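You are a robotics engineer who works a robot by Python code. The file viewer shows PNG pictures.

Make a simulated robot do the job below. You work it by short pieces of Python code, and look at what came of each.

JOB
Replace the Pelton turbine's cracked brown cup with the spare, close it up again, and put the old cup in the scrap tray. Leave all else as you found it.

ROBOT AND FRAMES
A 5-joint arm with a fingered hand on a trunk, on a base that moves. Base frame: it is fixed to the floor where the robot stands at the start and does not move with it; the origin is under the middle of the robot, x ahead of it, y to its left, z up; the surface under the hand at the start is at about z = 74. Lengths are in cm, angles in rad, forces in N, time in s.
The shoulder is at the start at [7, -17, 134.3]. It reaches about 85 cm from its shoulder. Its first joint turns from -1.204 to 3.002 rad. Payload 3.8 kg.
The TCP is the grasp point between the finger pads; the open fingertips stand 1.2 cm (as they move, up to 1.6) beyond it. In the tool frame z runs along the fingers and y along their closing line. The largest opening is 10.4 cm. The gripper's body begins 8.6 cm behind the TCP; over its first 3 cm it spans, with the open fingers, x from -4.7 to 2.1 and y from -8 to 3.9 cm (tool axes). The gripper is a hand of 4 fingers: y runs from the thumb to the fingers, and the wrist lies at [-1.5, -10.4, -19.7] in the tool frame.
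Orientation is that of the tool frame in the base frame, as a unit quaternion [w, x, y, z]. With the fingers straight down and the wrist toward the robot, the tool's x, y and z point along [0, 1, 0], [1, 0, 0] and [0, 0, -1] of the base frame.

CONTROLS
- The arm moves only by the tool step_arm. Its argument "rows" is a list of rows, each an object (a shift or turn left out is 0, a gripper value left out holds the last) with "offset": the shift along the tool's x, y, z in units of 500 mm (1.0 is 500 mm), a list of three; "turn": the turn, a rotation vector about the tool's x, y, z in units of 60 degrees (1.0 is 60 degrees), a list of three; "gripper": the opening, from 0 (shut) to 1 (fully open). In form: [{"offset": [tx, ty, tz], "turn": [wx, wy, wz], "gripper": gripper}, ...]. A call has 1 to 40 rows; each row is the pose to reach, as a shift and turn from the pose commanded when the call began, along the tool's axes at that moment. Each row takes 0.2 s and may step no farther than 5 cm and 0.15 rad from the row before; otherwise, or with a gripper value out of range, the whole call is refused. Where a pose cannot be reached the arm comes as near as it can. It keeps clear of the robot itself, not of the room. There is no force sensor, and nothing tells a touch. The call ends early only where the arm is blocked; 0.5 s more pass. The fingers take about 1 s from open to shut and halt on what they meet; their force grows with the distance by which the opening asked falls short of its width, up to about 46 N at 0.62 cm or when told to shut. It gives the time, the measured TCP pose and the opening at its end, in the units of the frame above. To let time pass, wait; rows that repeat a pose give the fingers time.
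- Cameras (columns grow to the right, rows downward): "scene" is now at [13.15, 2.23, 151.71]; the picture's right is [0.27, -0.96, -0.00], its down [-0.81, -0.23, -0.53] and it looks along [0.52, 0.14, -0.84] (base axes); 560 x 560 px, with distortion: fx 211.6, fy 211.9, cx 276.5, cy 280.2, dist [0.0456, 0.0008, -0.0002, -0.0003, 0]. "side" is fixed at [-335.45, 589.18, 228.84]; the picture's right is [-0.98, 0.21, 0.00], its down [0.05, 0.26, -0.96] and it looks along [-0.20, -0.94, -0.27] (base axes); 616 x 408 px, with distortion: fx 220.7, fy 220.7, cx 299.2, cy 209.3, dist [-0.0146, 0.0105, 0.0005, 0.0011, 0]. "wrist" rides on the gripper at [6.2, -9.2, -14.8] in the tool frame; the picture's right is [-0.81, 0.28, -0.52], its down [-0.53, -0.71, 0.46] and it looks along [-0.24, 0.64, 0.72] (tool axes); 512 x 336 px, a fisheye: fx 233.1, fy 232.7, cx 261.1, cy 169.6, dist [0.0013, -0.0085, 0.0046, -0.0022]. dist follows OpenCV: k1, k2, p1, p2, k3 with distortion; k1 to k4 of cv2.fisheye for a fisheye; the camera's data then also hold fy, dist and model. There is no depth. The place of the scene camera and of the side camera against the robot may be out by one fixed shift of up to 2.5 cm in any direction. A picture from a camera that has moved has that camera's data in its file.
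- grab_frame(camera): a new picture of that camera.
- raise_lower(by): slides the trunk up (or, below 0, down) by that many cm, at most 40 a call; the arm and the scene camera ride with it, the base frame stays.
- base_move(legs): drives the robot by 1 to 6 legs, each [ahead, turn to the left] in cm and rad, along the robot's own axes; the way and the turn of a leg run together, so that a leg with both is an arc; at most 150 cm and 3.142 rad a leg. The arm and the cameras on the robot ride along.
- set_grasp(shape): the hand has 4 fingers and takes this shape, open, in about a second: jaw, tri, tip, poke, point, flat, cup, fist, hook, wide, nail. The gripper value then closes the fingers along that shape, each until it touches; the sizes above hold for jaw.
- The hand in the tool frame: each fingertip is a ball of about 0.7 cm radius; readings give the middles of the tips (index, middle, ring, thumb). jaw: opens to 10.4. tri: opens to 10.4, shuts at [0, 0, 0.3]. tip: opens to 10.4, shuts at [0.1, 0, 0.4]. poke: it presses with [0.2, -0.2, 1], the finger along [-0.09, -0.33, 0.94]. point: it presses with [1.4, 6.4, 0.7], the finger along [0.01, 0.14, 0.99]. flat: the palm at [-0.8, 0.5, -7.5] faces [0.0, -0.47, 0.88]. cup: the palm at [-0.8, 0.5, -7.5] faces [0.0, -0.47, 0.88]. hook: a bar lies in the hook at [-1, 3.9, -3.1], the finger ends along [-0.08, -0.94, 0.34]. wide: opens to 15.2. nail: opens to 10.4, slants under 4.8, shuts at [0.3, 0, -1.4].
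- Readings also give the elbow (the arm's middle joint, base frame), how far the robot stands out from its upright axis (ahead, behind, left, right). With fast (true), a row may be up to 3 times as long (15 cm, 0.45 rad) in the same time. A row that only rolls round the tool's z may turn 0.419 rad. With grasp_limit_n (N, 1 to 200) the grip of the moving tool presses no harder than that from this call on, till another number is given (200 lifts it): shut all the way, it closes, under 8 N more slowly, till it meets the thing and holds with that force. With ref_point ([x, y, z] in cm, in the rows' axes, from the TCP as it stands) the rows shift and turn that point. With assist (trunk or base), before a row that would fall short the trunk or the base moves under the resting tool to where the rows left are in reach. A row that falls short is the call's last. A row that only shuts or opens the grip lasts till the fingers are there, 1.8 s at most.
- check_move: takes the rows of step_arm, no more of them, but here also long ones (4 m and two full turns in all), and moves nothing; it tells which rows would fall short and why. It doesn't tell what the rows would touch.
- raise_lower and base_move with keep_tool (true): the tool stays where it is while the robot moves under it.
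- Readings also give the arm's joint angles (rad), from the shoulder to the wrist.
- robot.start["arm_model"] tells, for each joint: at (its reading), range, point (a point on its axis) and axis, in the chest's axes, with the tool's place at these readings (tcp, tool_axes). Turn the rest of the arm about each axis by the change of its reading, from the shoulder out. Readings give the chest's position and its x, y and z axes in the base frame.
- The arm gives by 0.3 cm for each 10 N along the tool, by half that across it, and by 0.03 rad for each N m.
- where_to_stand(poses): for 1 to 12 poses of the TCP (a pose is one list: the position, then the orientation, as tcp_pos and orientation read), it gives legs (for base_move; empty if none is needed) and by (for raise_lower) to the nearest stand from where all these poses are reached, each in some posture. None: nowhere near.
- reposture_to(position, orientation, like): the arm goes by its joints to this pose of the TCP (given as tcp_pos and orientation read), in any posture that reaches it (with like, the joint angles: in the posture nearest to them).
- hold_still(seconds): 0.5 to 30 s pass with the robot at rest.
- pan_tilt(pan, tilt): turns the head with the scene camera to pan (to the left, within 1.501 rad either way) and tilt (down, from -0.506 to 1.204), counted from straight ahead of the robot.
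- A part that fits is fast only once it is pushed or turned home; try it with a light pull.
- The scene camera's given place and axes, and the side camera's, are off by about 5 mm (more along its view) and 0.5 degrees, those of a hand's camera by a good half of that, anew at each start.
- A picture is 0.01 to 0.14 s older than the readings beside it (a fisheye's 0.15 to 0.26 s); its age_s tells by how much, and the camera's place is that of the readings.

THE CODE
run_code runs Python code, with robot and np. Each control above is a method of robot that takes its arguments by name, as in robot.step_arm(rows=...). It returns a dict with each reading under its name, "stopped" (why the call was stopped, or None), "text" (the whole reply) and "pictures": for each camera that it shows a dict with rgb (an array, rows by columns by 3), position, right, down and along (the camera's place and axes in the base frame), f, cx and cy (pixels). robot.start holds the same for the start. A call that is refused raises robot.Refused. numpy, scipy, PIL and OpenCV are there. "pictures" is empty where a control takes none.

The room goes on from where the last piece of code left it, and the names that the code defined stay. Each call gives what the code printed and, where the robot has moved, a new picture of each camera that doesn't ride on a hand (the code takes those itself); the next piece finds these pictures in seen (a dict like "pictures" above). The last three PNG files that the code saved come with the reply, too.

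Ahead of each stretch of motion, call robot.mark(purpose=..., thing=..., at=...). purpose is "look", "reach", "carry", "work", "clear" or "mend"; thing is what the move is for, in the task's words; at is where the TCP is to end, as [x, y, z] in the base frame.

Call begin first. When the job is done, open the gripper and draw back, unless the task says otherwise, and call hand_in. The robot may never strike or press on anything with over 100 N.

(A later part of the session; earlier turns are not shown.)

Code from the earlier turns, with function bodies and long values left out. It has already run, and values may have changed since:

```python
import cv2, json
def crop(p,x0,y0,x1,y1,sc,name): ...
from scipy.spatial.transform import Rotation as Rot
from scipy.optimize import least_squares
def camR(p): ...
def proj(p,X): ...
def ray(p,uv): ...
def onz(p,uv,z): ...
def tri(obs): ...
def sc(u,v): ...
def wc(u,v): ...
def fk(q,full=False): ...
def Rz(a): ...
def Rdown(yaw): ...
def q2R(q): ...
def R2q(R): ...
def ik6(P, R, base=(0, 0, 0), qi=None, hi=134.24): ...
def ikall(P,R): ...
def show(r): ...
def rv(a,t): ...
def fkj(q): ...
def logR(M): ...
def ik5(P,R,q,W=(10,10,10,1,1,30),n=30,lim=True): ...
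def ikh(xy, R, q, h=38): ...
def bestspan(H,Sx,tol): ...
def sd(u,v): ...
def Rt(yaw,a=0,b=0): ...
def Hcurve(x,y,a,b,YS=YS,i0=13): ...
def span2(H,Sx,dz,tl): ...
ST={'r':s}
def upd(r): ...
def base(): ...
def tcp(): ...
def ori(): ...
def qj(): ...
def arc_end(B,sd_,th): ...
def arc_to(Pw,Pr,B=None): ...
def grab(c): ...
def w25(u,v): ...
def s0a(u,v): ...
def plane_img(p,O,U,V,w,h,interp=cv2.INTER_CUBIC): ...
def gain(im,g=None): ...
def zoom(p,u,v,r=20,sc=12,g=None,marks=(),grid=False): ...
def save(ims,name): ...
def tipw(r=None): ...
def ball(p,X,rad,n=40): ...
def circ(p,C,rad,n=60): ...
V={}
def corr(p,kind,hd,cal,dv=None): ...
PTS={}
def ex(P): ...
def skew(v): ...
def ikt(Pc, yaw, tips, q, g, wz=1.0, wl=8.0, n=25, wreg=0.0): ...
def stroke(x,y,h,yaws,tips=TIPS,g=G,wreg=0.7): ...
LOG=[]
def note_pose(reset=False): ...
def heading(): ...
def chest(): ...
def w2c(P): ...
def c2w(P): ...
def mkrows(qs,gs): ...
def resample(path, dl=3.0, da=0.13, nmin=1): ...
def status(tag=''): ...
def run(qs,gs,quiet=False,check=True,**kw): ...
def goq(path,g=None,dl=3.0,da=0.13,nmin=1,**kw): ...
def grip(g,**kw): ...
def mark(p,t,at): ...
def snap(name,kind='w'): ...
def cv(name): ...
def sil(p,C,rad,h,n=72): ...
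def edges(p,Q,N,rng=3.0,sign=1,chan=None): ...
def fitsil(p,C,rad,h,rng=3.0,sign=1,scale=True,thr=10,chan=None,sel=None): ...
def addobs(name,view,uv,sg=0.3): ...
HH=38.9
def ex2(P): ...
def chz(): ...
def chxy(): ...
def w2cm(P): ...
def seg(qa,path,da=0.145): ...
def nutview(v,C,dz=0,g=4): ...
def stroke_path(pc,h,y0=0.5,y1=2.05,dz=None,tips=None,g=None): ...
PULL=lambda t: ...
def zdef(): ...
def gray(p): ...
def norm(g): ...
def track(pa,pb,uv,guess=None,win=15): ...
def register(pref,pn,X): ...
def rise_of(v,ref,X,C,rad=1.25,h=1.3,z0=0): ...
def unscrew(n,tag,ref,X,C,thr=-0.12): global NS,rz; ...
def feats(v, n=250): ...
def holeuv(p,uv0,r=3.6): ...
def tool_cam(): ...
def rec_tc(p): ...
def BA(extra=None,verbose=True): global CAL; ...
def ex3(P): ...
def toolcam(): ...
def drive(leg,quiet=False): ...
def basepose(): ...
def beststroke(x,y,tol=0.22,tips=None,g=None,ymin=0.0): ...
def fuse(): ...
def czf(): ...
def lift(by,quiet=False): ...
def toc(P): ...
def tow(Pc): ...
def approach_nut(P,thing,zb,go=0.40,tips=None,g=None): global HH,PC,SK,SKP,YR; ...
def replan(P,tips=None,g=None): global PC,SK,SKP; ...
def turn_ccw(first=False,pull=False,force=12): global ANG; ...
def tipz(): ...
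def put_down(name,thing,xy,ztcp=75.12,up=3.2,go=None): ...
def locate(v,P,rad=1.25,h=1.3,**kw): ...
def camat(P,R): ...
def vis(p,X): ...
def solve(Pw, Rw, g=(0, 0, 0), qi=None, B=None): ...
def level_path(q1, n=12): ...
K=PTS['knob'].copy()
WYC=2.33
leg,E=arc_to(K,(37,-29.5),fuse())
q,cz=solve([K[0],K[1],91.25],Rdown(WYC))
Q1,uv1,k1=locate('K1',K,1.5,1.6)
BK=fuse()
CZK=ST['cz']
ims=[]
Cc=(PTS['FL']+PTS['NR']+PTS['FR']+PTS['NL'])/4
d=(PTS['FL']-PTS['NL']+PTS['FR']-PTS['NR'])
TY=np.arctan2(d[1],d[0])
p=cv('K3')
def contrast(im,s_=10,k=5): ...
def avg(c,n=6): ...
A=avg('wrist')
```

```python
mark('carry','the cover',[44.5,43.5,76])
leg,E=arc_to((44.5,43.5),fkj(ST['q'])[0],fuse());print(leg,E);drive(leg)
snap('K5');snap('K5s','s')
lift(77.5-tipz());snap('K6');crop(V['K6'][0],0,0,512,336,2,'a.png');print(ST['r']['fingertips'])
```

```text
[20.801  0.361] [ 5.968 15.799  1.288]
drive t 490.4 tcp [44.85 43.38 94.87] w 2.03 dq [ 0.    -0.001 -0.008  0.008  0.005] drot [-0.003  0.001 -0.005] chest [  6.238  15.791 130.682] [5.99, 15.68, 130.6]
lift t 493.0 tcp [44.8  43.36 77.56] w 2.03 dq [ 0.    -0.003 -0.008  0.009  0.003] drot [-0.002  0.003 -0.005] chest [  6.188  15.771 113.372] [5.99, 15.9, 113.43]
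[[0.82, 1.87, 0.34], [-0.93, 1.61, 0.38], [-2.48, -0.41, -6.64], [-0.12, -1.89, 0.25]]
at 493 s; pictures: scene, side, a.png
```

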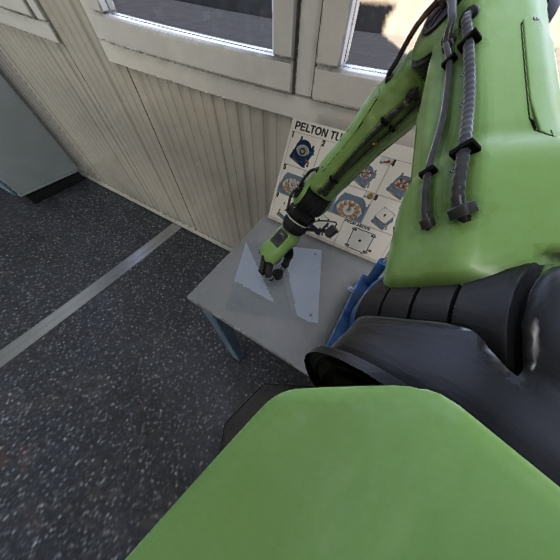

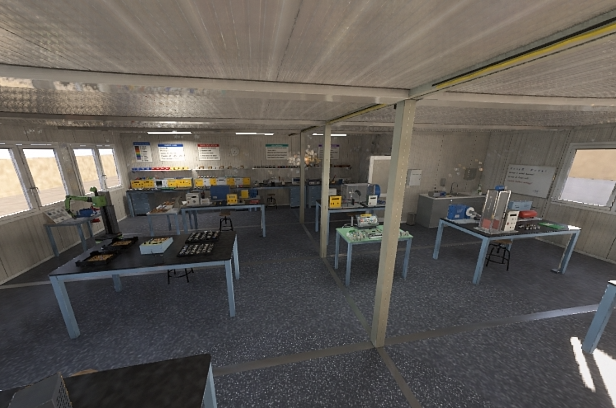

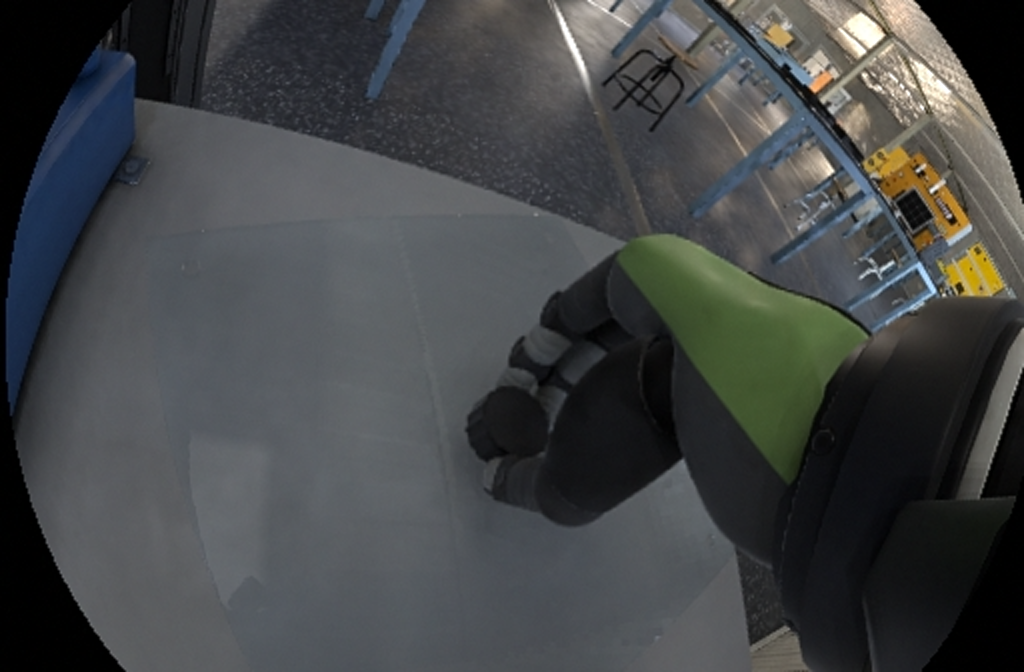

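```python
lift(75.95-tipz());print('give',tcp()[2]-tipz());snap('K7')
mark('clear','the cover',tcp()+[0,0,20])
grip(0.48);snap('K8');snap('K8s','s');BCOV=fuse();print(BCOV,ST['cz'],tcp())
A8=avg('wrist');V['K8']=(A8,'w',heading())
lift(20.0);snap('K9');snap('K9s','s')
save(cv2.resize(contrast(A8['rgb'],12,6),None,fx=3,fy=3,interpolation=cv2.INTER_CUBIC),'a.png');crop(V['K9'][0],0,0,512,336,2,'b.png')
```

```text
lift t 493.9 tcp [44.81 43.43 76.11] w 2.12 dq [ 0.    -0.003 -0.008  0.009  0.003] drot [-0.002  0.003 -0.005] chest [  6.197  15.842 111.922] [6.02, 15.9, 111.96]
give 0.08065644735616218
 t 495.2 tcp [44.92 43.23 75.88] w 4.94 dq [ 0.    -0.003 -0.008  0.009  0.005] drot [-0.003  0.005 -0.005] chest [  6.308  15.642 111.692] [6.06, 15.83, 111.68]
[ 6.09  15.792  1.285] 111.84098467103425 [44.92 43.23 75.88]
frame noise 1.3449294501390612
lift t 498.1 tcp [44.88 43.37 95.85] w 4.99 dq [ 0.002 -0.001 -0.009  0.015  0.007] drot [-0.001  0.009 -0.005] chest [  6.268  15.782 131.662] [6.03, 15.87, 131.66]
at 498 s; pictures: scene, side, a.png, b.png
```

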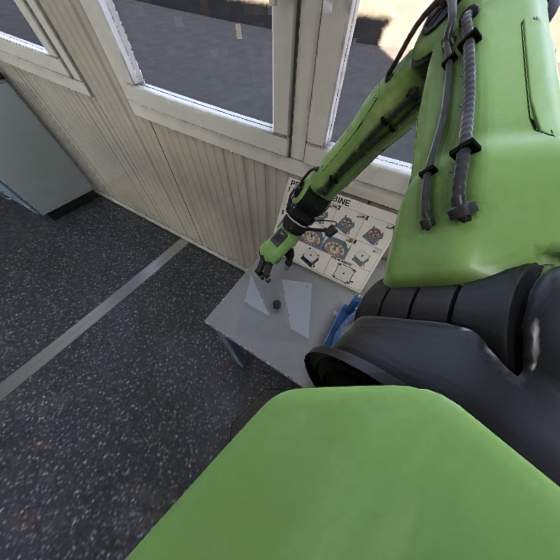

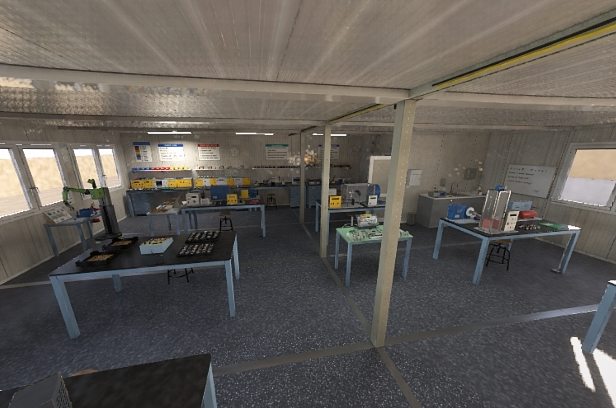

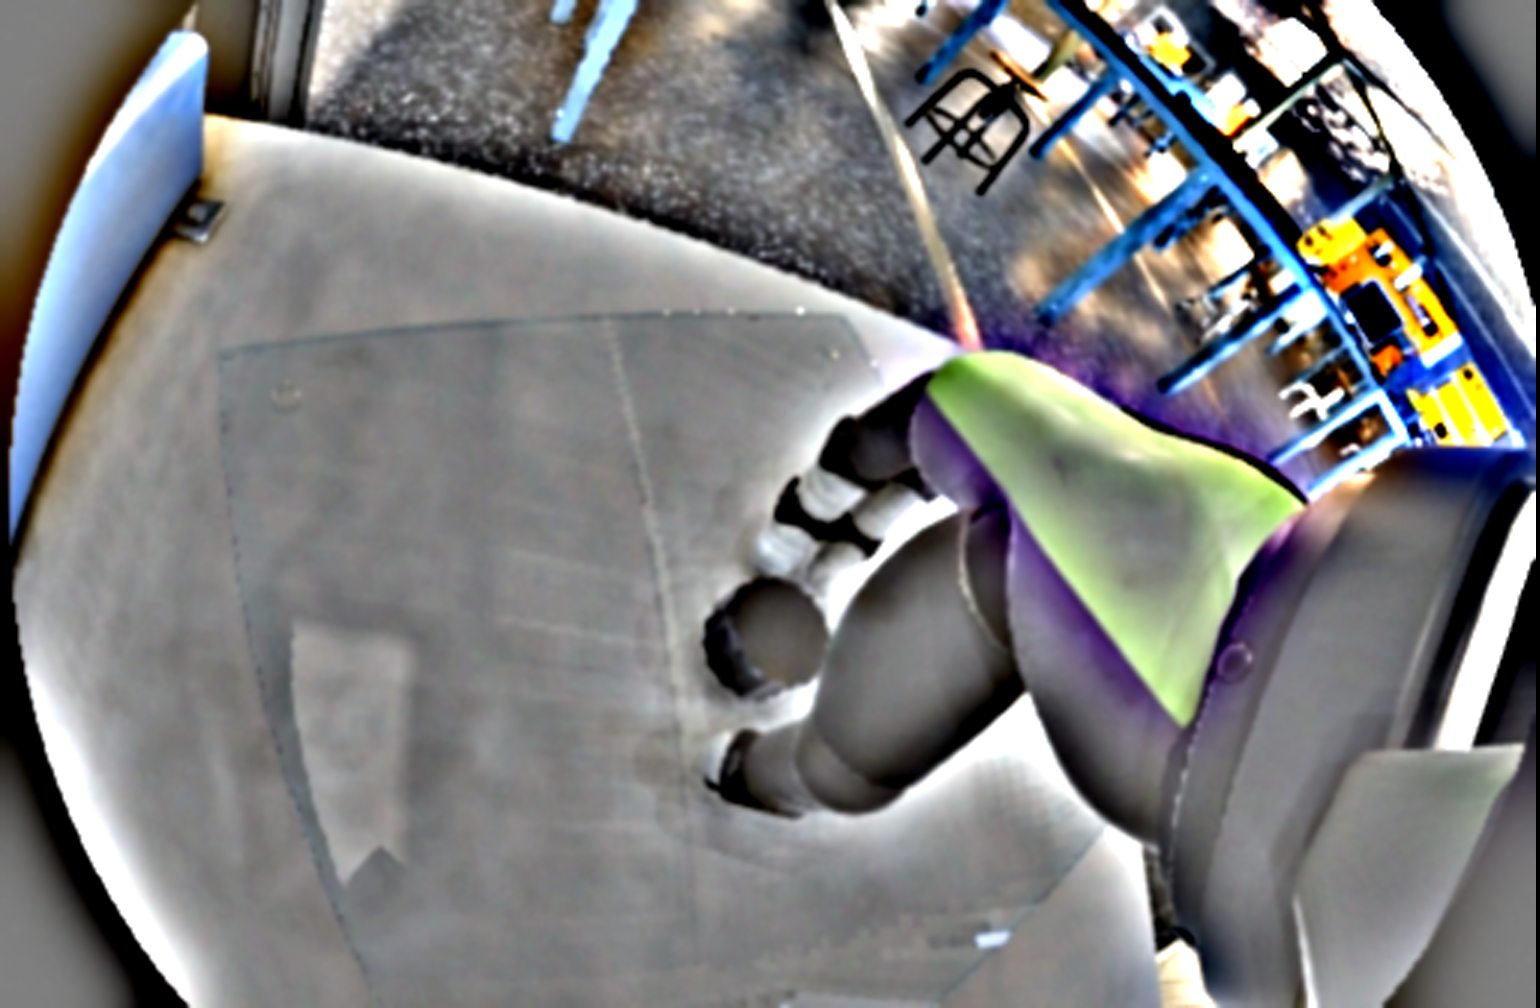

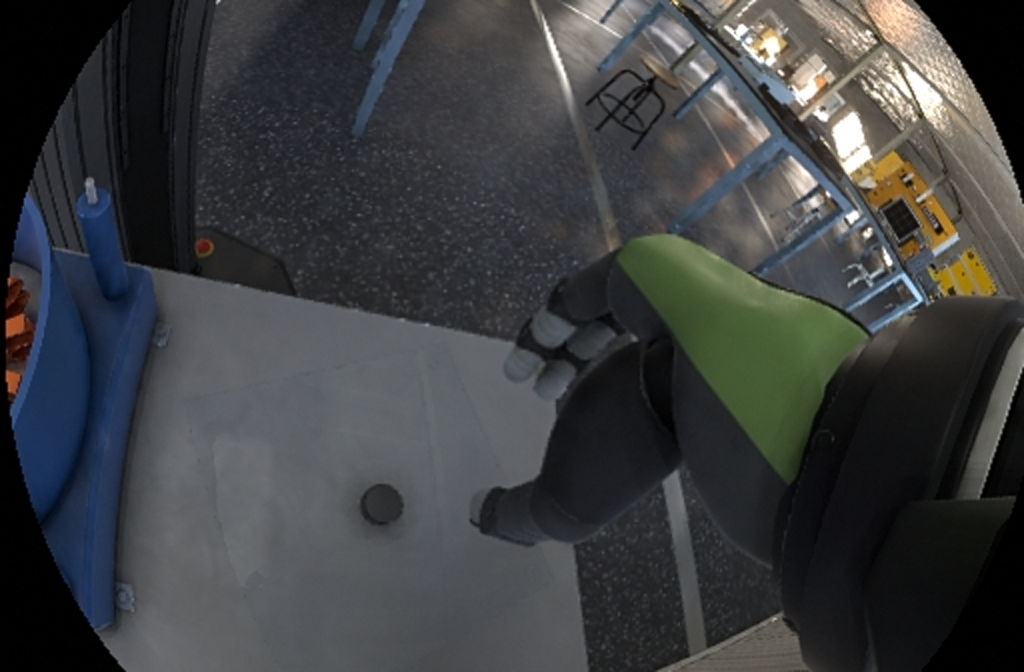

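```python
def sync(n=3,k=0.85):
    L=[l for l in LOG[-n:] if np.allclose(l[0],ST['q'])];d=np.mean([l[1]-l[0] for l in L],0)*k;ST['q']=ST['q']+d;print('sync',len(L),d);note_pose()
sync(4)
X0=np.array([Cc[0],Cc[1],85.5])
ims=[zoom(cv(v),*proj(cv(v),X0)[0],34,8) for v in('W5','R1','K4')]
ims2=[zoom(cv(v),*proj(cv(v),X0)[0],34,8) for v in('R2','NL3','R3')]
save(np.vstack([np.hstack(ims),np.hstack(ims2)]),'a.png')
```

```text
sync 4 [ 0.001 -0.002 -0.007  0.009  0.004]
at 498 s; pictures: a.png
```

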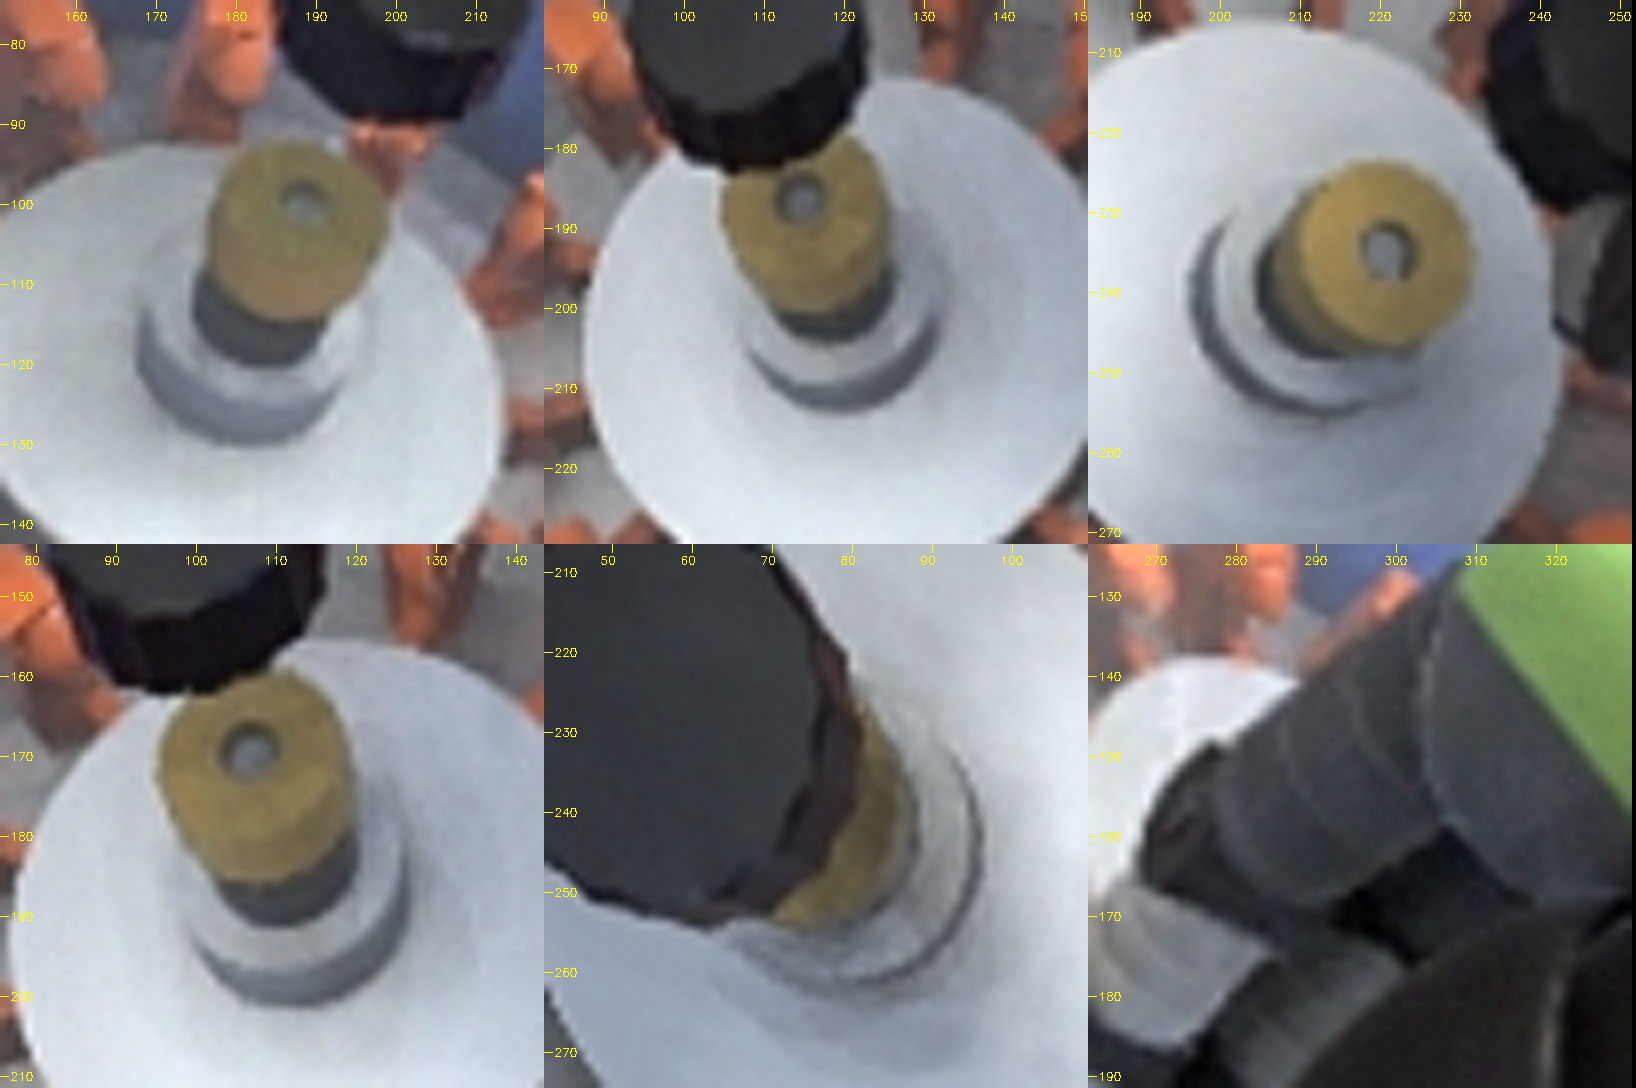

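```python
for n,v,uv,sg in [('BR','W5',(188.3,99.4),.3),('BR','R1',(114.6,186.0),.3),('BR','K4',(221.0,235.0),.3),('BR','R2',(106.4,169.3),.3),
 ('NRs','K3',(100.2,118.0),.3),('NRs','K4',(102.0,141.8),.3),('NLs','K3',(287.7,114.3),.5),('NLs','K4',(273.3,129.7),.5),('FLs','K3',(364.0,272.5),.6),('FLs','K4',(342.2,277.3),.6)]: addobs(n,v,uv,sg)
for v in('R1','R2','NR1','NR2'):
    p=cv(v);uv,sh,E,k=fitsil(p,PTS['NL'],1.25,1.3,rng=4);print(v,'NL',sh,k)
    if k>40:addobs('NL',v,uv,.45)
for v in('R1','R2'):
    p=cv(v);uv,sh,E,k=fitsil(p,PTS['knob'],1.5,1.6,rng=4);print(v,'knob',sh,k)
    if k>40:addobs('knob',v,uv,.45)
def ex4(P):
    r=ex3(P)
    for n in('NR','NL'): r+=list((P[n+'s']-P[n])[:2]/.03)+[(P[n+'s'][2]-P['FLs'][2])/.03]
    r+=list((P['BR']-(P['FL']+P['NR'])/2)[:2]/.04)+[(P['cBR'][2]-74.2)/.2]
    return r
BA(ex4)
Cc=(PTS['FL']+PTS['NR']+PTS['FR']+PTS['NL'])/4;C2=Cc[:2]
def rz_of(v,uv,r):
    # height at which this pixel's ray is r from the axis, near side
    p=cv(v);d=ray(p,uv)[0];o=p['position'];f=lambda z:np.linalg.norm((o+d*(z-o[2])/d[2])[:2]-C2)-r
    zs=np.arange(92,76,-.02);fs=np.array([f(z) for z in zs]);i=np.where(np.diff(np.sign(fs)))[0];return zs[i].round(2)
ims=[]
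prof=[(1.25,PTS['BR'][2],(255,0,0)),(1.25,PTS['BR'][2]-1.2,(255,0,0))]
for v in('W5','R2','K4'):
    p=cv(v);ims.append(zoom(p,*proj(p,[C2[0],C2[1],85.3])[0],34,8,marks=[(circ(p,[C2[0],C2[1],z],r),c) for r,z,c in prof]))
save(ims,'a.png')
```

```text
R1 NL [ 2.243 -5.469 -0.041] 64
R2 NL [-0.598 -0.087 -0.035] 47
NR1 NL [ 0.779 -0.43  -0.122] 57
NR2 NL [ 0.253 -0.34   0.019] 55
R1 knob [ 0.321 -4.478 -0.064] 41
R2 knob [-1.586 -1.317 -0.074] 37
cal [-0.002  0.001 -0.002  0.011 -0.213 -0.098 -0.002  0.007 -0.003 -0.084  0.061  0.343  0.097  0.06  -1.262 -0.127  0.784 -1.262] 
sd [0.002 0.002 0.002 0.078 0.097 0.129 0.004 0.004 0.003 0.386 0.387 0.672 0.303 0.281 1.074 0.562 0.527 1.074] cost 66.14784518157093
BR [42.471  9.497 87.118] [0.048 0.05  0.159]
FL [53.155 19.821 91.047] [0.051 0.053 0.155]
FLs [53.165 19.844 90.862] [0.05  0.053 0.158]
FR [52.766 -1.143 91.022] [0.054 0.057 0.156]
NL [32.195 20.207 91.068] [0.053 0.052 0.154]
NLs [32.209 20.205 90.848] [0.059 0.059 0.159]
NR [31.8   -0.758 91.053] [0.059 0.055 0.157]
NRs [31.785 -0.742 90.873] [0.063 0.058 0.161]
cBL [66.54  60.289 74.214] [0.26  0.308 0.192]
cBR [65.916 18.105 74.216] [0.097 0.083 0.164]
cTL [ 81.064  59.616 100.031] [0.464 0.517 0.312]
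knob [42.497  9.533 91.76 ] [0.052 0.05  0.161]
pipe [35.022 -6.856 74.076] [0.173 0.221 0.63 ]
tNL [26.509 62.177 74.141] [0.206 0.317 0.242]
[('R1', 'FR', array([ 0.1, -0.7])), ('W1', 'cTL', array([ 1.5, -0.6]))]
at 498 s; pictures: a.png
```

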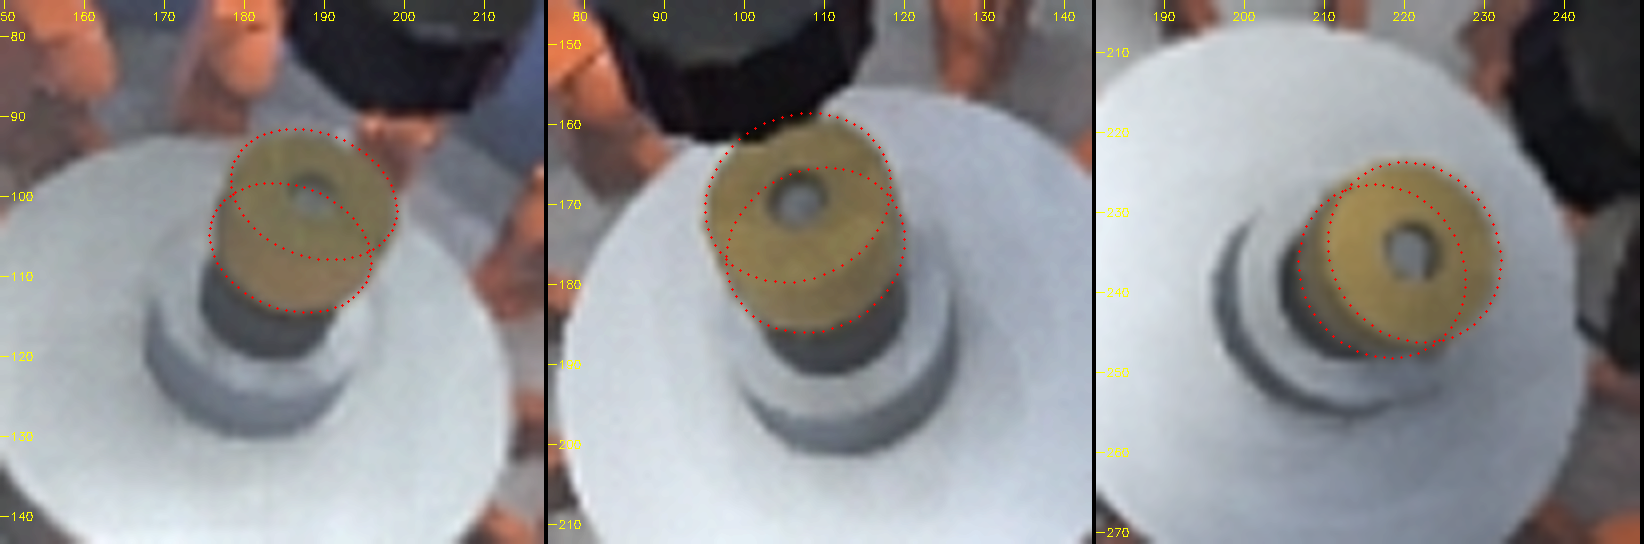

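```python
def fitrz(pts,r0,z0):
    def f(x):
        o=[]
        for v,uvs in pts.items():
            Q=onz(cv(v),uvs,x[1]);o+=list(np.linalg.norm(Q[:,:2]-C2,axis=1)-x[0])
        return o
    r=least_squares(f,[r0,z0]);return r.x,np.std(r.fun).round(3)
col=fitrz({'W5':[(174.7,113),(177,118),(184,120.3),(189.5,118.5),(191.3,115.5)],'R2':[(103,187),(106,190.2),(111,191.3),(117,188.5),(120,183)],'K4':[(204.7,238),(206,243.5),(210,247),(214,248.2),(207,232)]},1.1,84.6)
hubb=fitrz({'W5':[(167.6,118),(171,125.5),(177,129),(183,130),(189,128.5),(193,123.5)],'R2':[(100,194),(105,199.3),(112,201.3),(120,199),(126,191),(126.7,185)],'K4':[(196,239),(198,247),(204,253),(212,255.2),(220,254)]},1.7,83.5)
hubt=fitrz({'W5':[(168.7,113),(172,119.5),(178,123.2),(184,124.3),(190,123)],'R2':[(100.5,193.5),(106,196.3),(111,197),(119,194.5),(124.5,187.5)],'K4':[(199.2,238),(201,245.5),(206,251),(213,253.5),(200.5,231)]},1.7,84.5)
print('collar bottom',col,'hub top',hubt,'hub bottom',hubb)
pts={}
for v in('W5','R2','K4','W3','K1','R1'):
    p=cv(v);Q,N=sil(p,[C2[0],C2[1],83.5],4.5,0,90);off,st=edges(p,Q,N,5,-1);E=Q+off[:,None]*N;pts[v]=E[st>25]
def f(x):
    return np.concatenate([np.linalg.norm(onz(cv(v),uv,x[1])[:,:2]-C2,axis=1)-x[0] for v,uv in pts.items()])
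r=least_squares(f,[4.5,83.5],loss='cauchy',f_scale=.05);print('disc',r.x)
pts2={}
for v in('W5','R2','K4','W3','K1','R1'):
    p=cv(v);ims.append(0)
ims=[]
for v in('W5','R2','K4'):
    p=cv(v);ims.append(zoom(p,*proj(p,[C2[0],C2[1],84])[0],70,4,marks=[(circ(p,[C2[0],C2[1],z],r_),c) for r_,z,c in[(*col[0],(255,0,0)),(*hubt[0],(0,255,0)),(*hubb[0],(0,0,255)),(*r.x,(255,0,0))]]))
save(ims,'a.png')
p=cv('K4');save(zoom(p,207,243,65,10),'b.png');p=cv('R2');save(zoom(p,120,195,70,9),'c.png')
```

```text
collar bottom (array([ 1.07 , 84.568]), np.float64(0.042)) hub top (array([ 1.732, 84.573]), np.float64(0.059)) hub bottom (array([ 1.735, 83.507]), np.float64(0.058))
disc [ 4.588 83.282]
at 498 s; pictures: a.png, b.png, c.png
```

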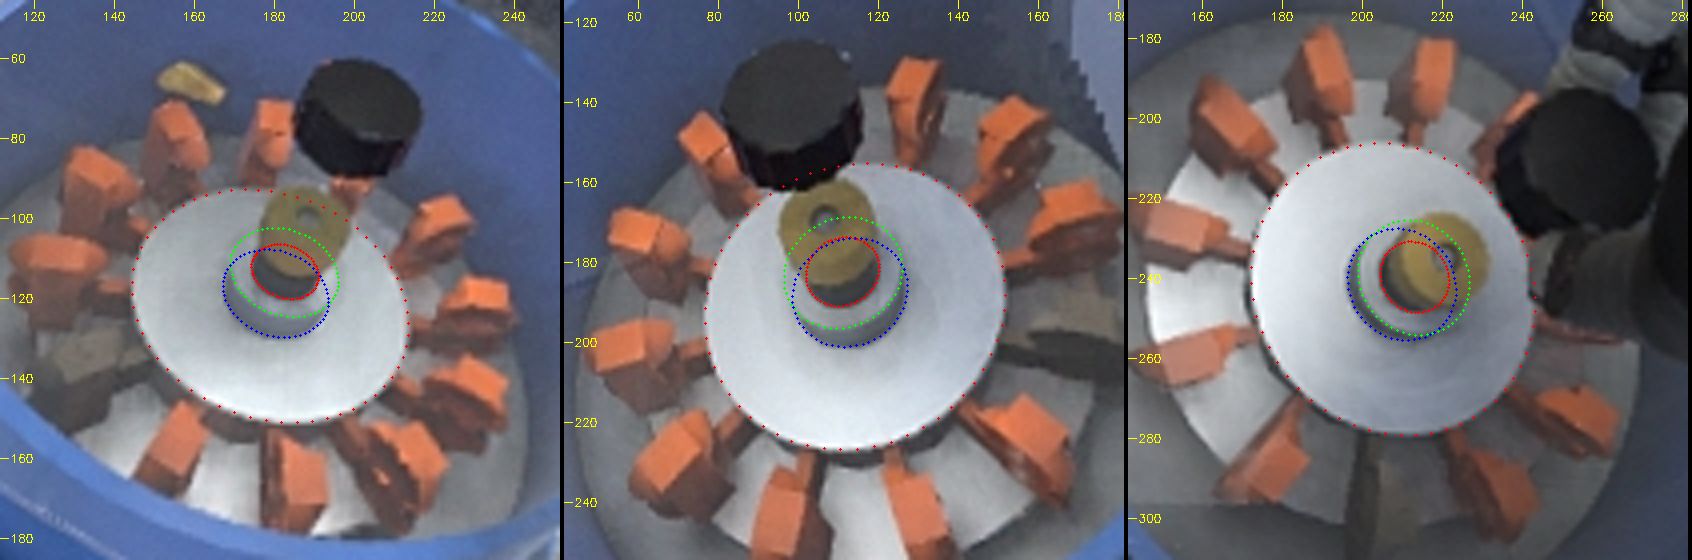

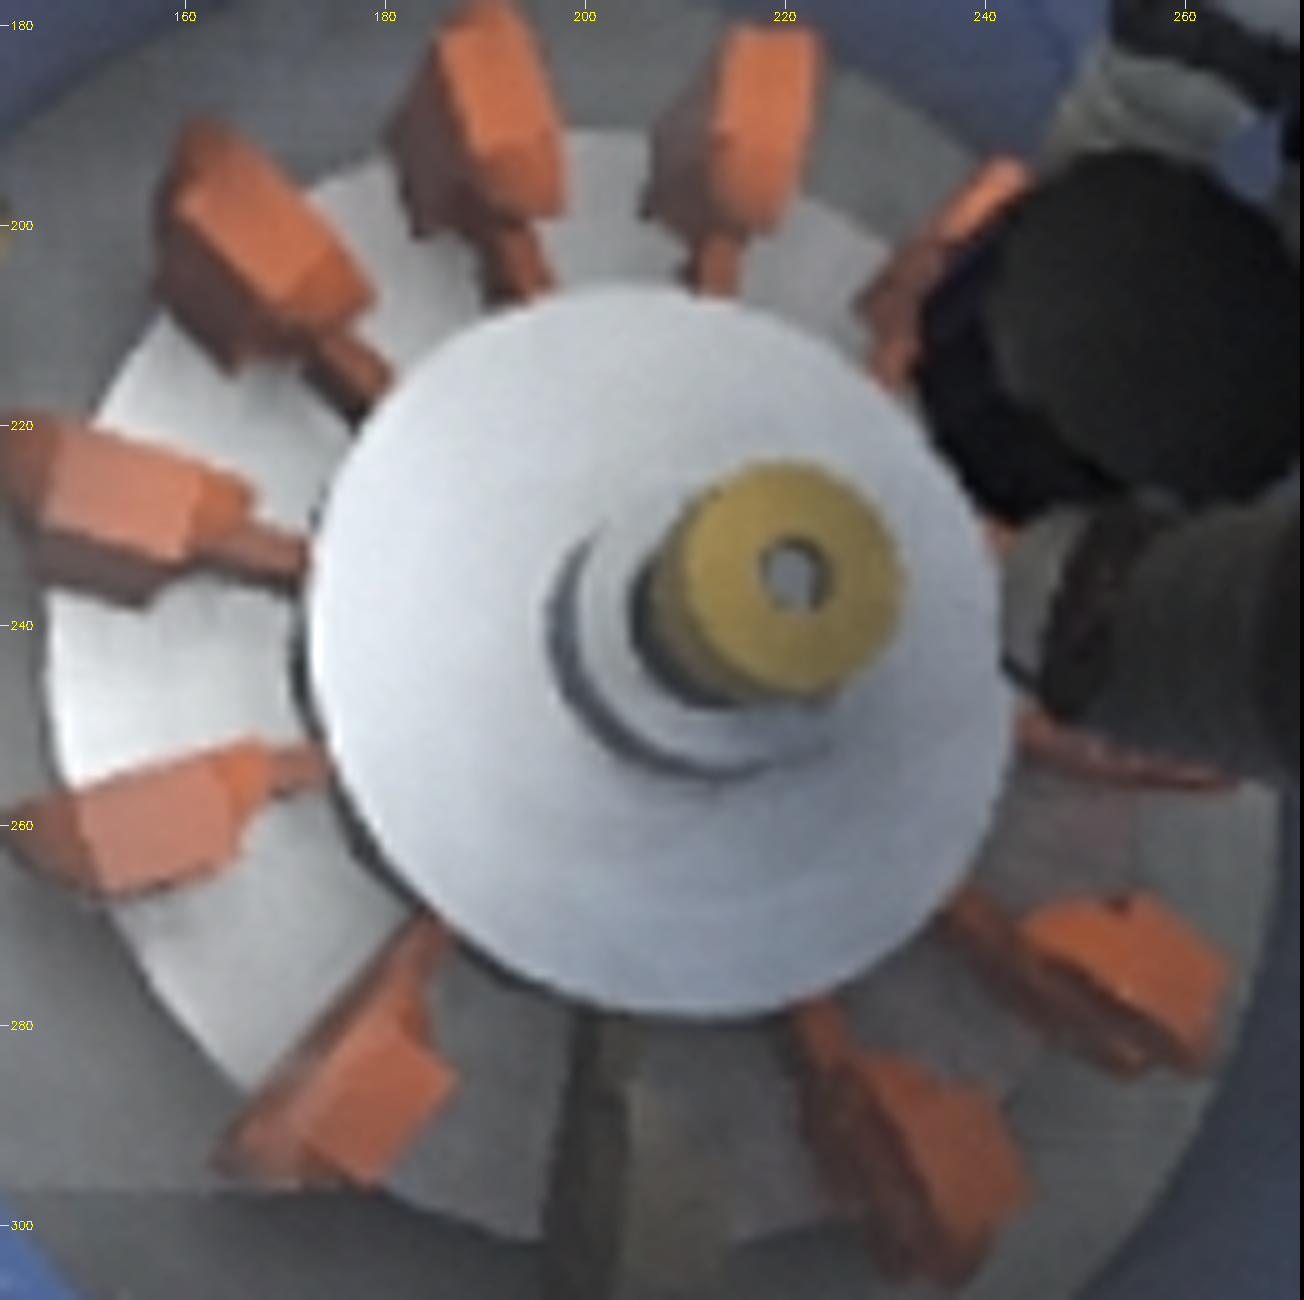

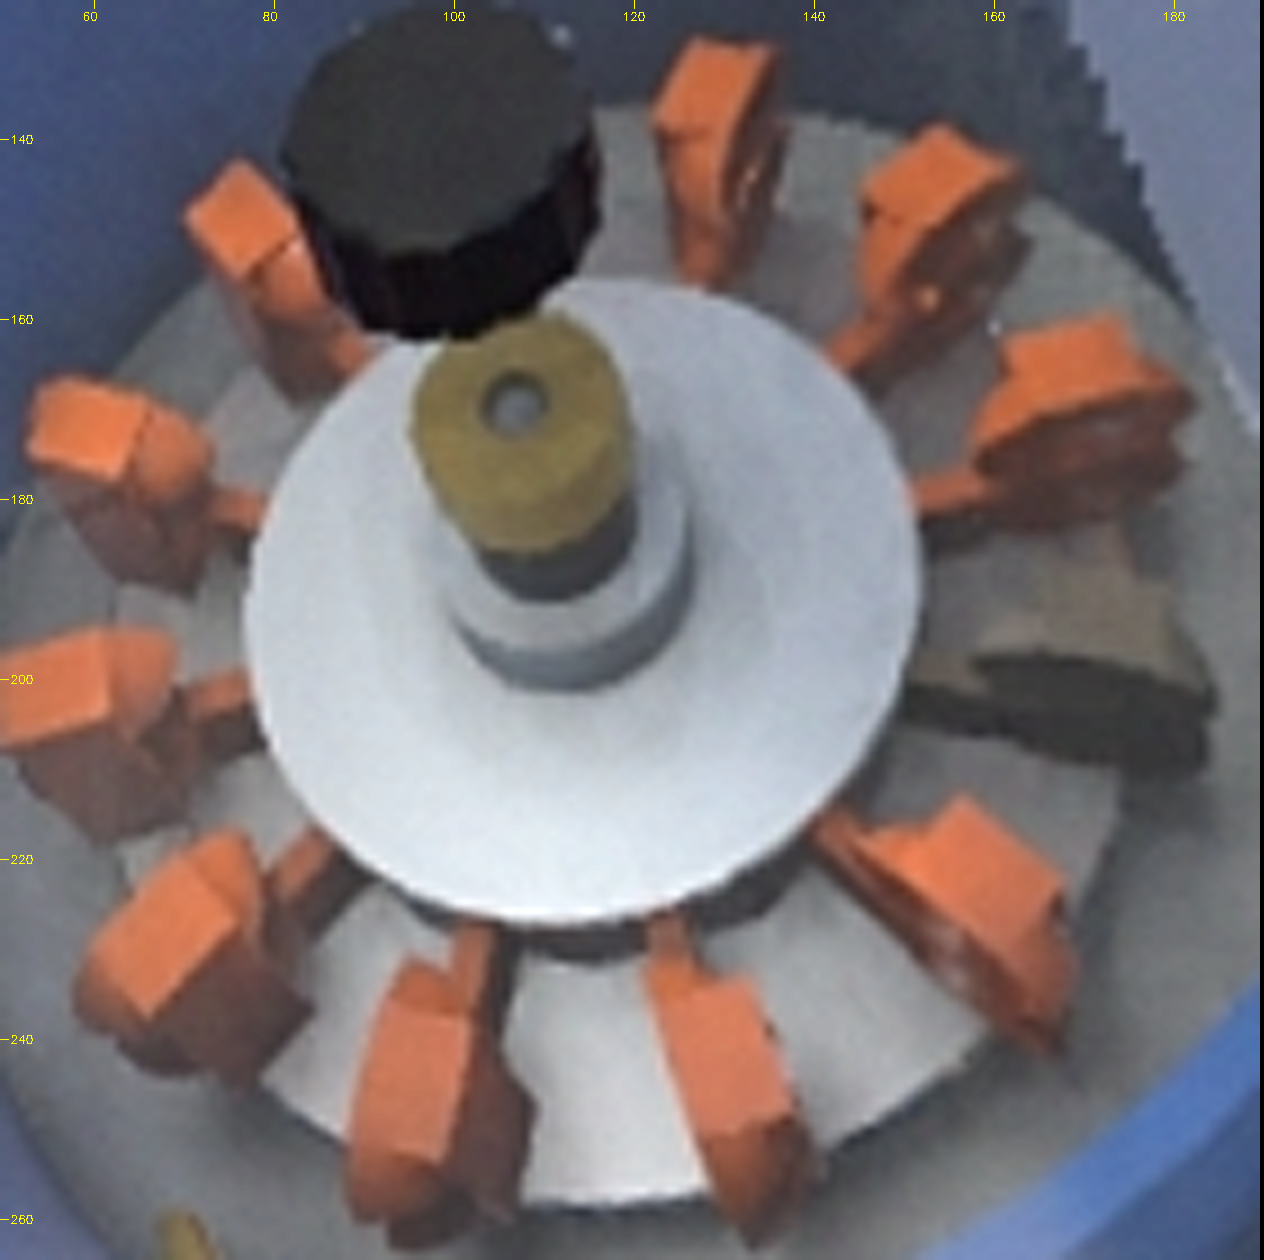

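```python
BR=PTS['BR'].copy();BR[:2]=(BR[:2]+C2)/2
approach_nut(BR,'brass nut of the runner',86.62)
snap('B1');p=cv('B1');uv=proj(p,BR)[0]
crop(V['B1'][0],0,0,512,336,2,'a.png');save(zoom(p,*uv,25,10,marks=[(circ(p,BR,1.25),(255,0,0)),(uv,(255,0,0))]),'b.png')
```

```text
leg [-13.647  -0.508] [-0.845  4.208  0.777]
drive t 500.3 tcp [46.36  9.38 95.92] w 4.99 dq [-0.     0.001 -0.001  0.     0.001] drot [0.002 0.001 0.001] chest [ -0.941   4.18  131.688] [-1.04, 4.13, 131.85]
pc [ 34.746 -26.62  -44.651] range 0.2 2.2 38.09682042778431 0.20412828495931734
 t 502.8 tcp [42.58  9.44 93.92] w 4.13 dq [-0.    -0.003  0.002 -0.002 -0.002] drot [ 0.001  0.    -0.001] chest [ -0.925   4.153 131.659] [-0.87, 4.21, 131.66]
at 503 s; pictures: scene, side, a.png, b.png
```

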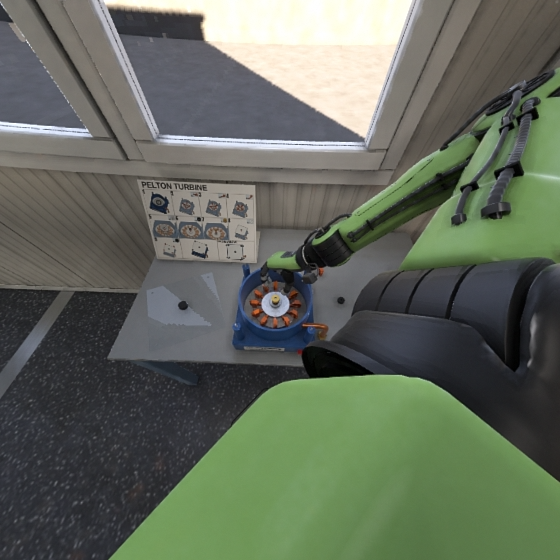

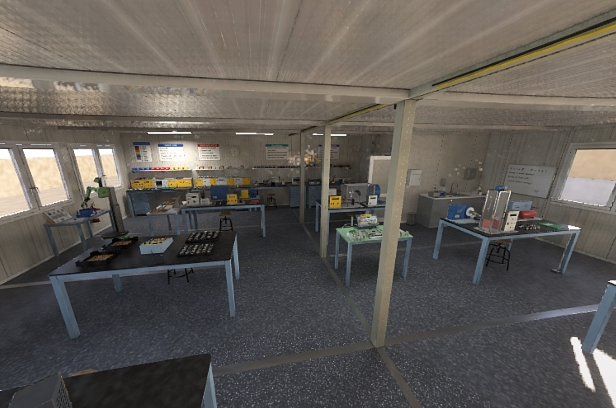

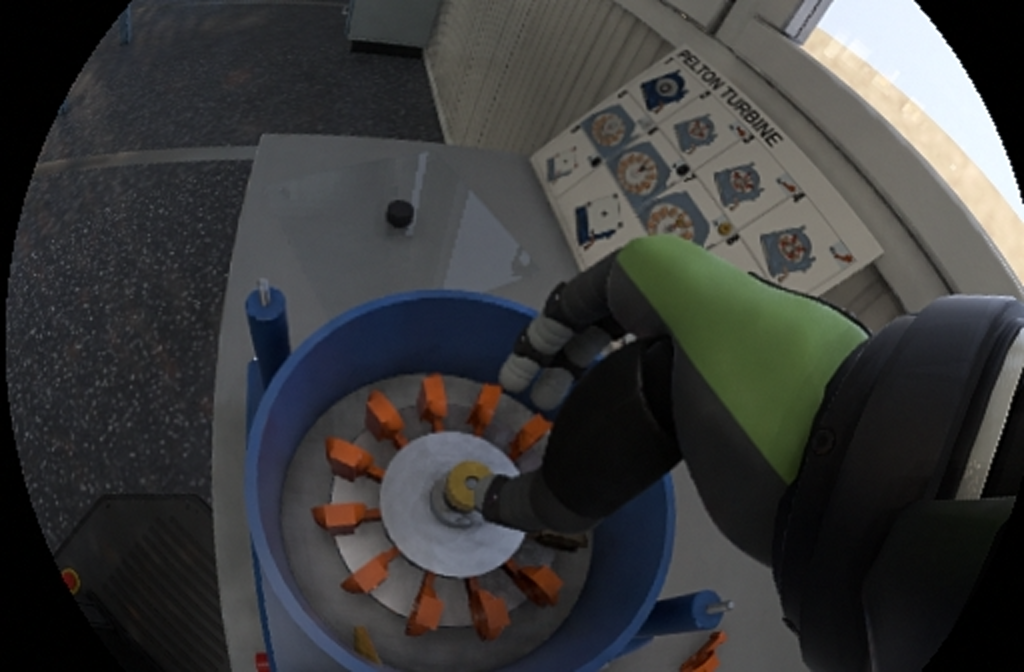

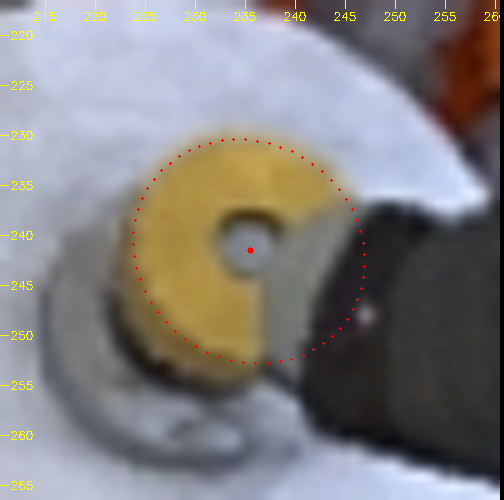

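```python
lift(86.62+HH-ST['cz']);replan(BR);snap('B2');snap('B2s','s')
mark('work','brass nut of the runner',tcp());ANG=0
turn_ccw(True,force=20);snap('B3');snap('B3s','s')
def topview(v,z=83.0,R=12,n=600,c=None):
    c=C2 if c is None else c
    return gain(plane_img(cv(v),np.array([c[0]+R,c[1]+R,z]),np.array([0,-2.*R,0]),np.array([-2.*R,0,0]),n,n))
save([topview('B2'),topview('B3')],'a.png');save([topview('B2s',n=400),topview('B3s',n=400)],'b.png')
```

```text
lift t 504.1 tcp [42.62  9.52 86.94] w 4.1 dq [ 0.002  0.001 -0.     0.    -0.002] drot [-0.    -0.004  0.002] chest [ -0.886   4.234 124.679] [-0.95, 4.25, 124.63]
turned 2.0 dev [ 0.006  0.034 -0.028] w 1.72 [[0.88, 1.49], [-1.02, 1.43], [-0.09, -1.69]]
at 508 s; pictures: scene, side, a.png, b.png
```

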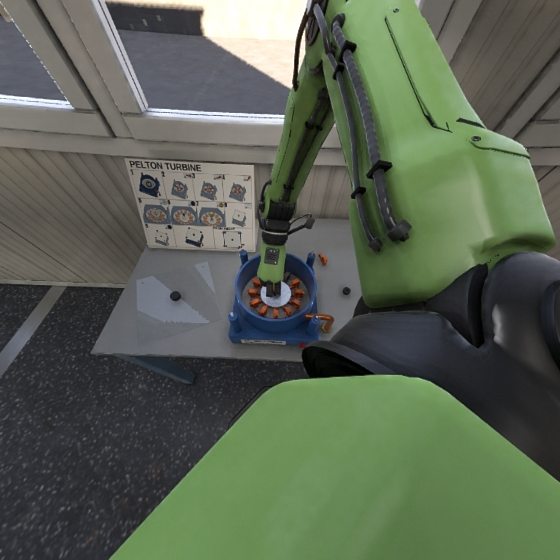

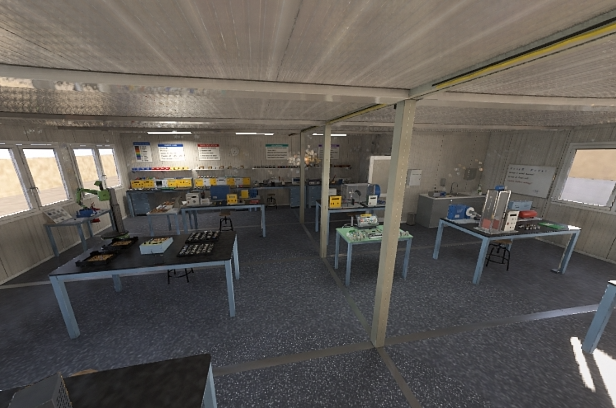

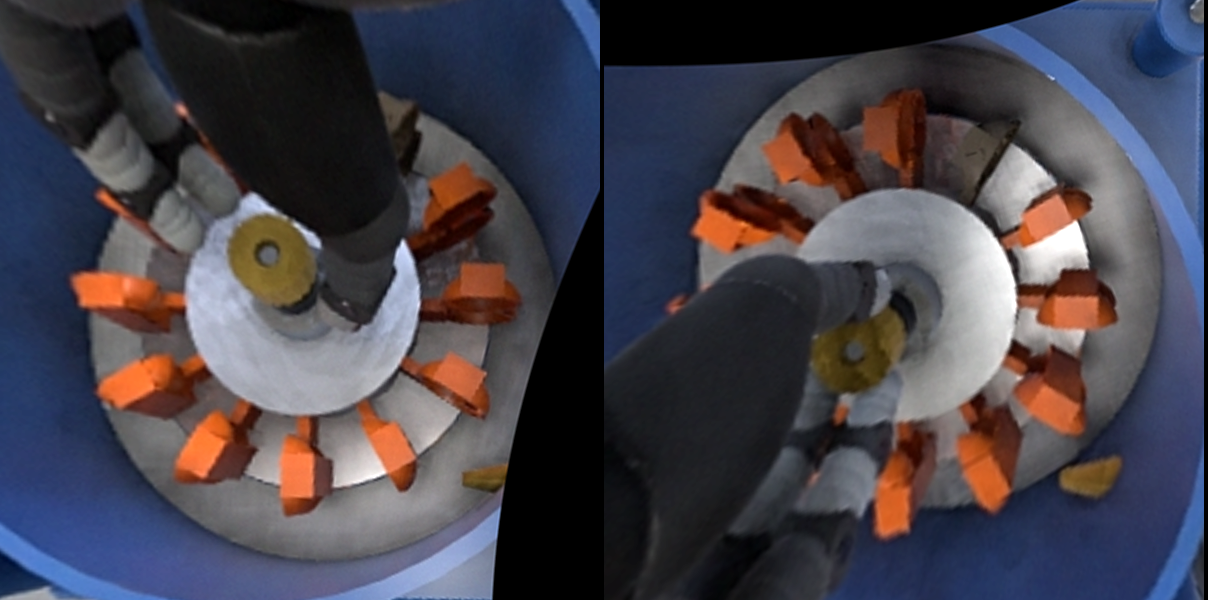

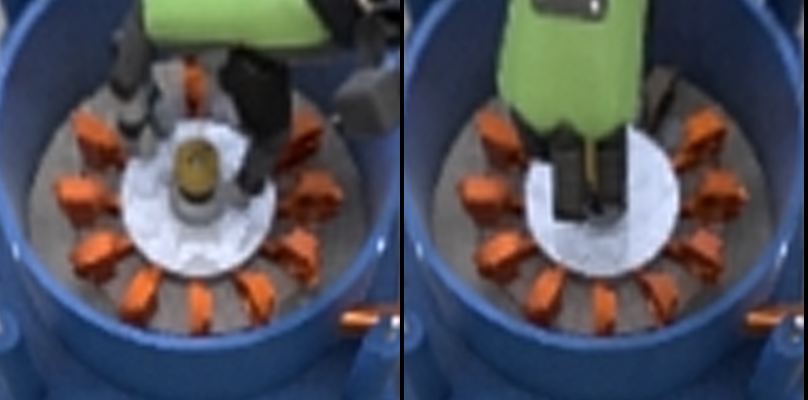

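```python
pics=[V['B3'][0]]
for k in range(7):
    turn_ccw()
    if k%3==0: pics.append(grab('wrist'))
save([zoom(p,255,212,28,7,g=2.2) for p in pics],'b.png')
```

```text
turned 4.0 dev [ 0.08  -0.006 -0.027] w 1.73 [[0.86, 1.52], [-0.9, 1.39], [0.06, -1.86]]
turned 6.0 dev [0.032 0.014 0.052] w 1.88 [[0.93, 1.5], [-0.88, 1.52], [0.01, -1.7]]
turned 8.0 dev [ 0.073 -0.042  0.124] w 1.81 [[0.95, 1.5], [-0.91, 1.36], [-0.06, -1.78]]
turned 10.0 dev [ 0.008 -0.085 -0.025] w 1.74 [[0.89, 1.49], [-0.95, 1.36], [0.07, -1.78]]
turned 12.0 dev [0.006 0.039 0.072] w 1.85 [[1.01, 1.4], [-1.02, 1.41], [0.01, -1.79]]
turned 14.0 dev [ 0.101 -0.056  0.144] w 1.63 [[0.89, 1.48], [-0.92, 1.49], [-0.1, -1.67]]
turned 16.0 dev [ 0.089 -0.015 -0.007] w 1.65 [[0.93, 1.49], [-0.92, 1.5], [-0.04, -1.66]]
at 571 s; pictures: scene, side, b.png
```

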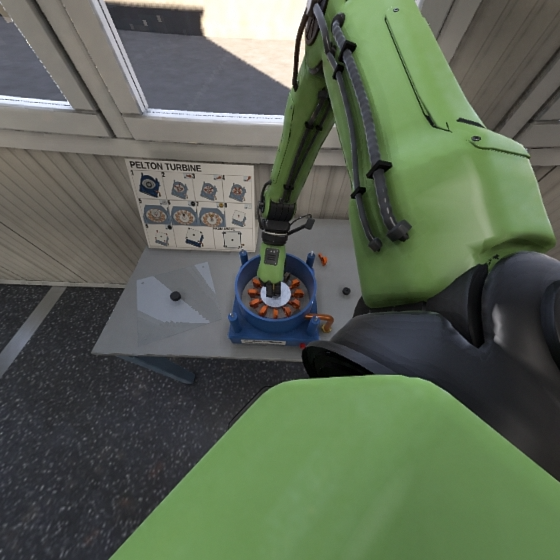

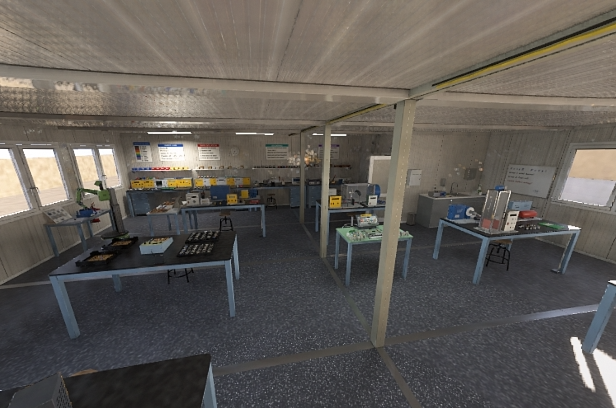

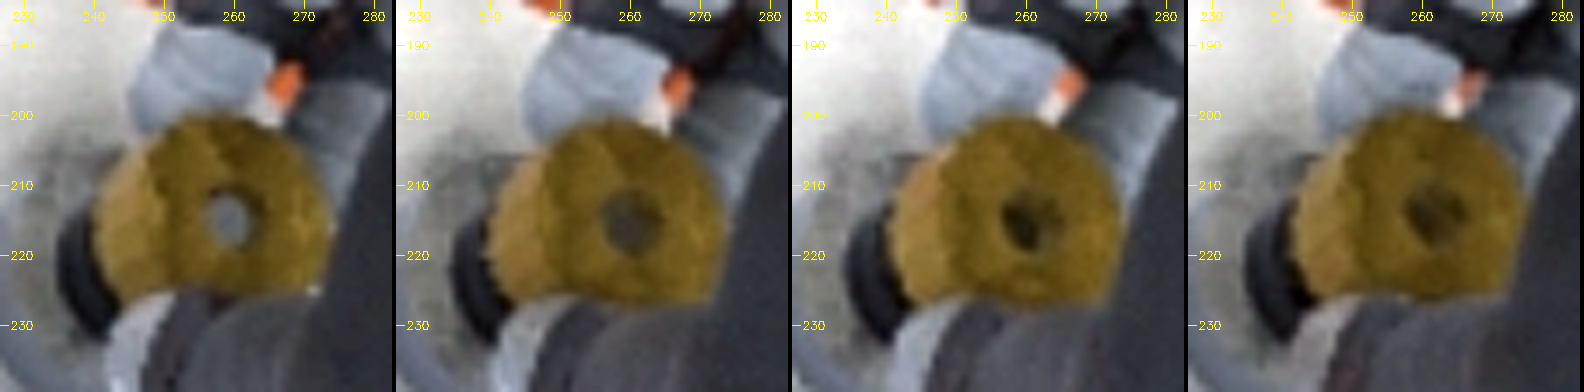

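```python
pics=pics[-1:]
for k in range(3):
    dev=turn_ccw(pull=True);pics.append(grab('wrist'))
    if dev[2]<0.15: break
save([zoom(p,255,212,28,7,g=2.2) for p in pics],'b.png')
```

```text
turned 18.0 dev [ 0.053 -0.036  0.221] w 1.43 [[1.01, 1.39], [-0.86, 1.47], [-0.15, -1.72]]
turned 20.0 dev [0.086 0.161 0.189] w 1.4 [[1.04, 1.27], [-1.07, 1.41], [-0.02, -1.84]]
turned 22.0 dev [ 0.069 -0.002  0.251] w 1.69 [[0.89, 1.48], [-1.02, 1.43], [-0.09, -1.63]]
at 598 s; pictures: scene, side, b.png
```

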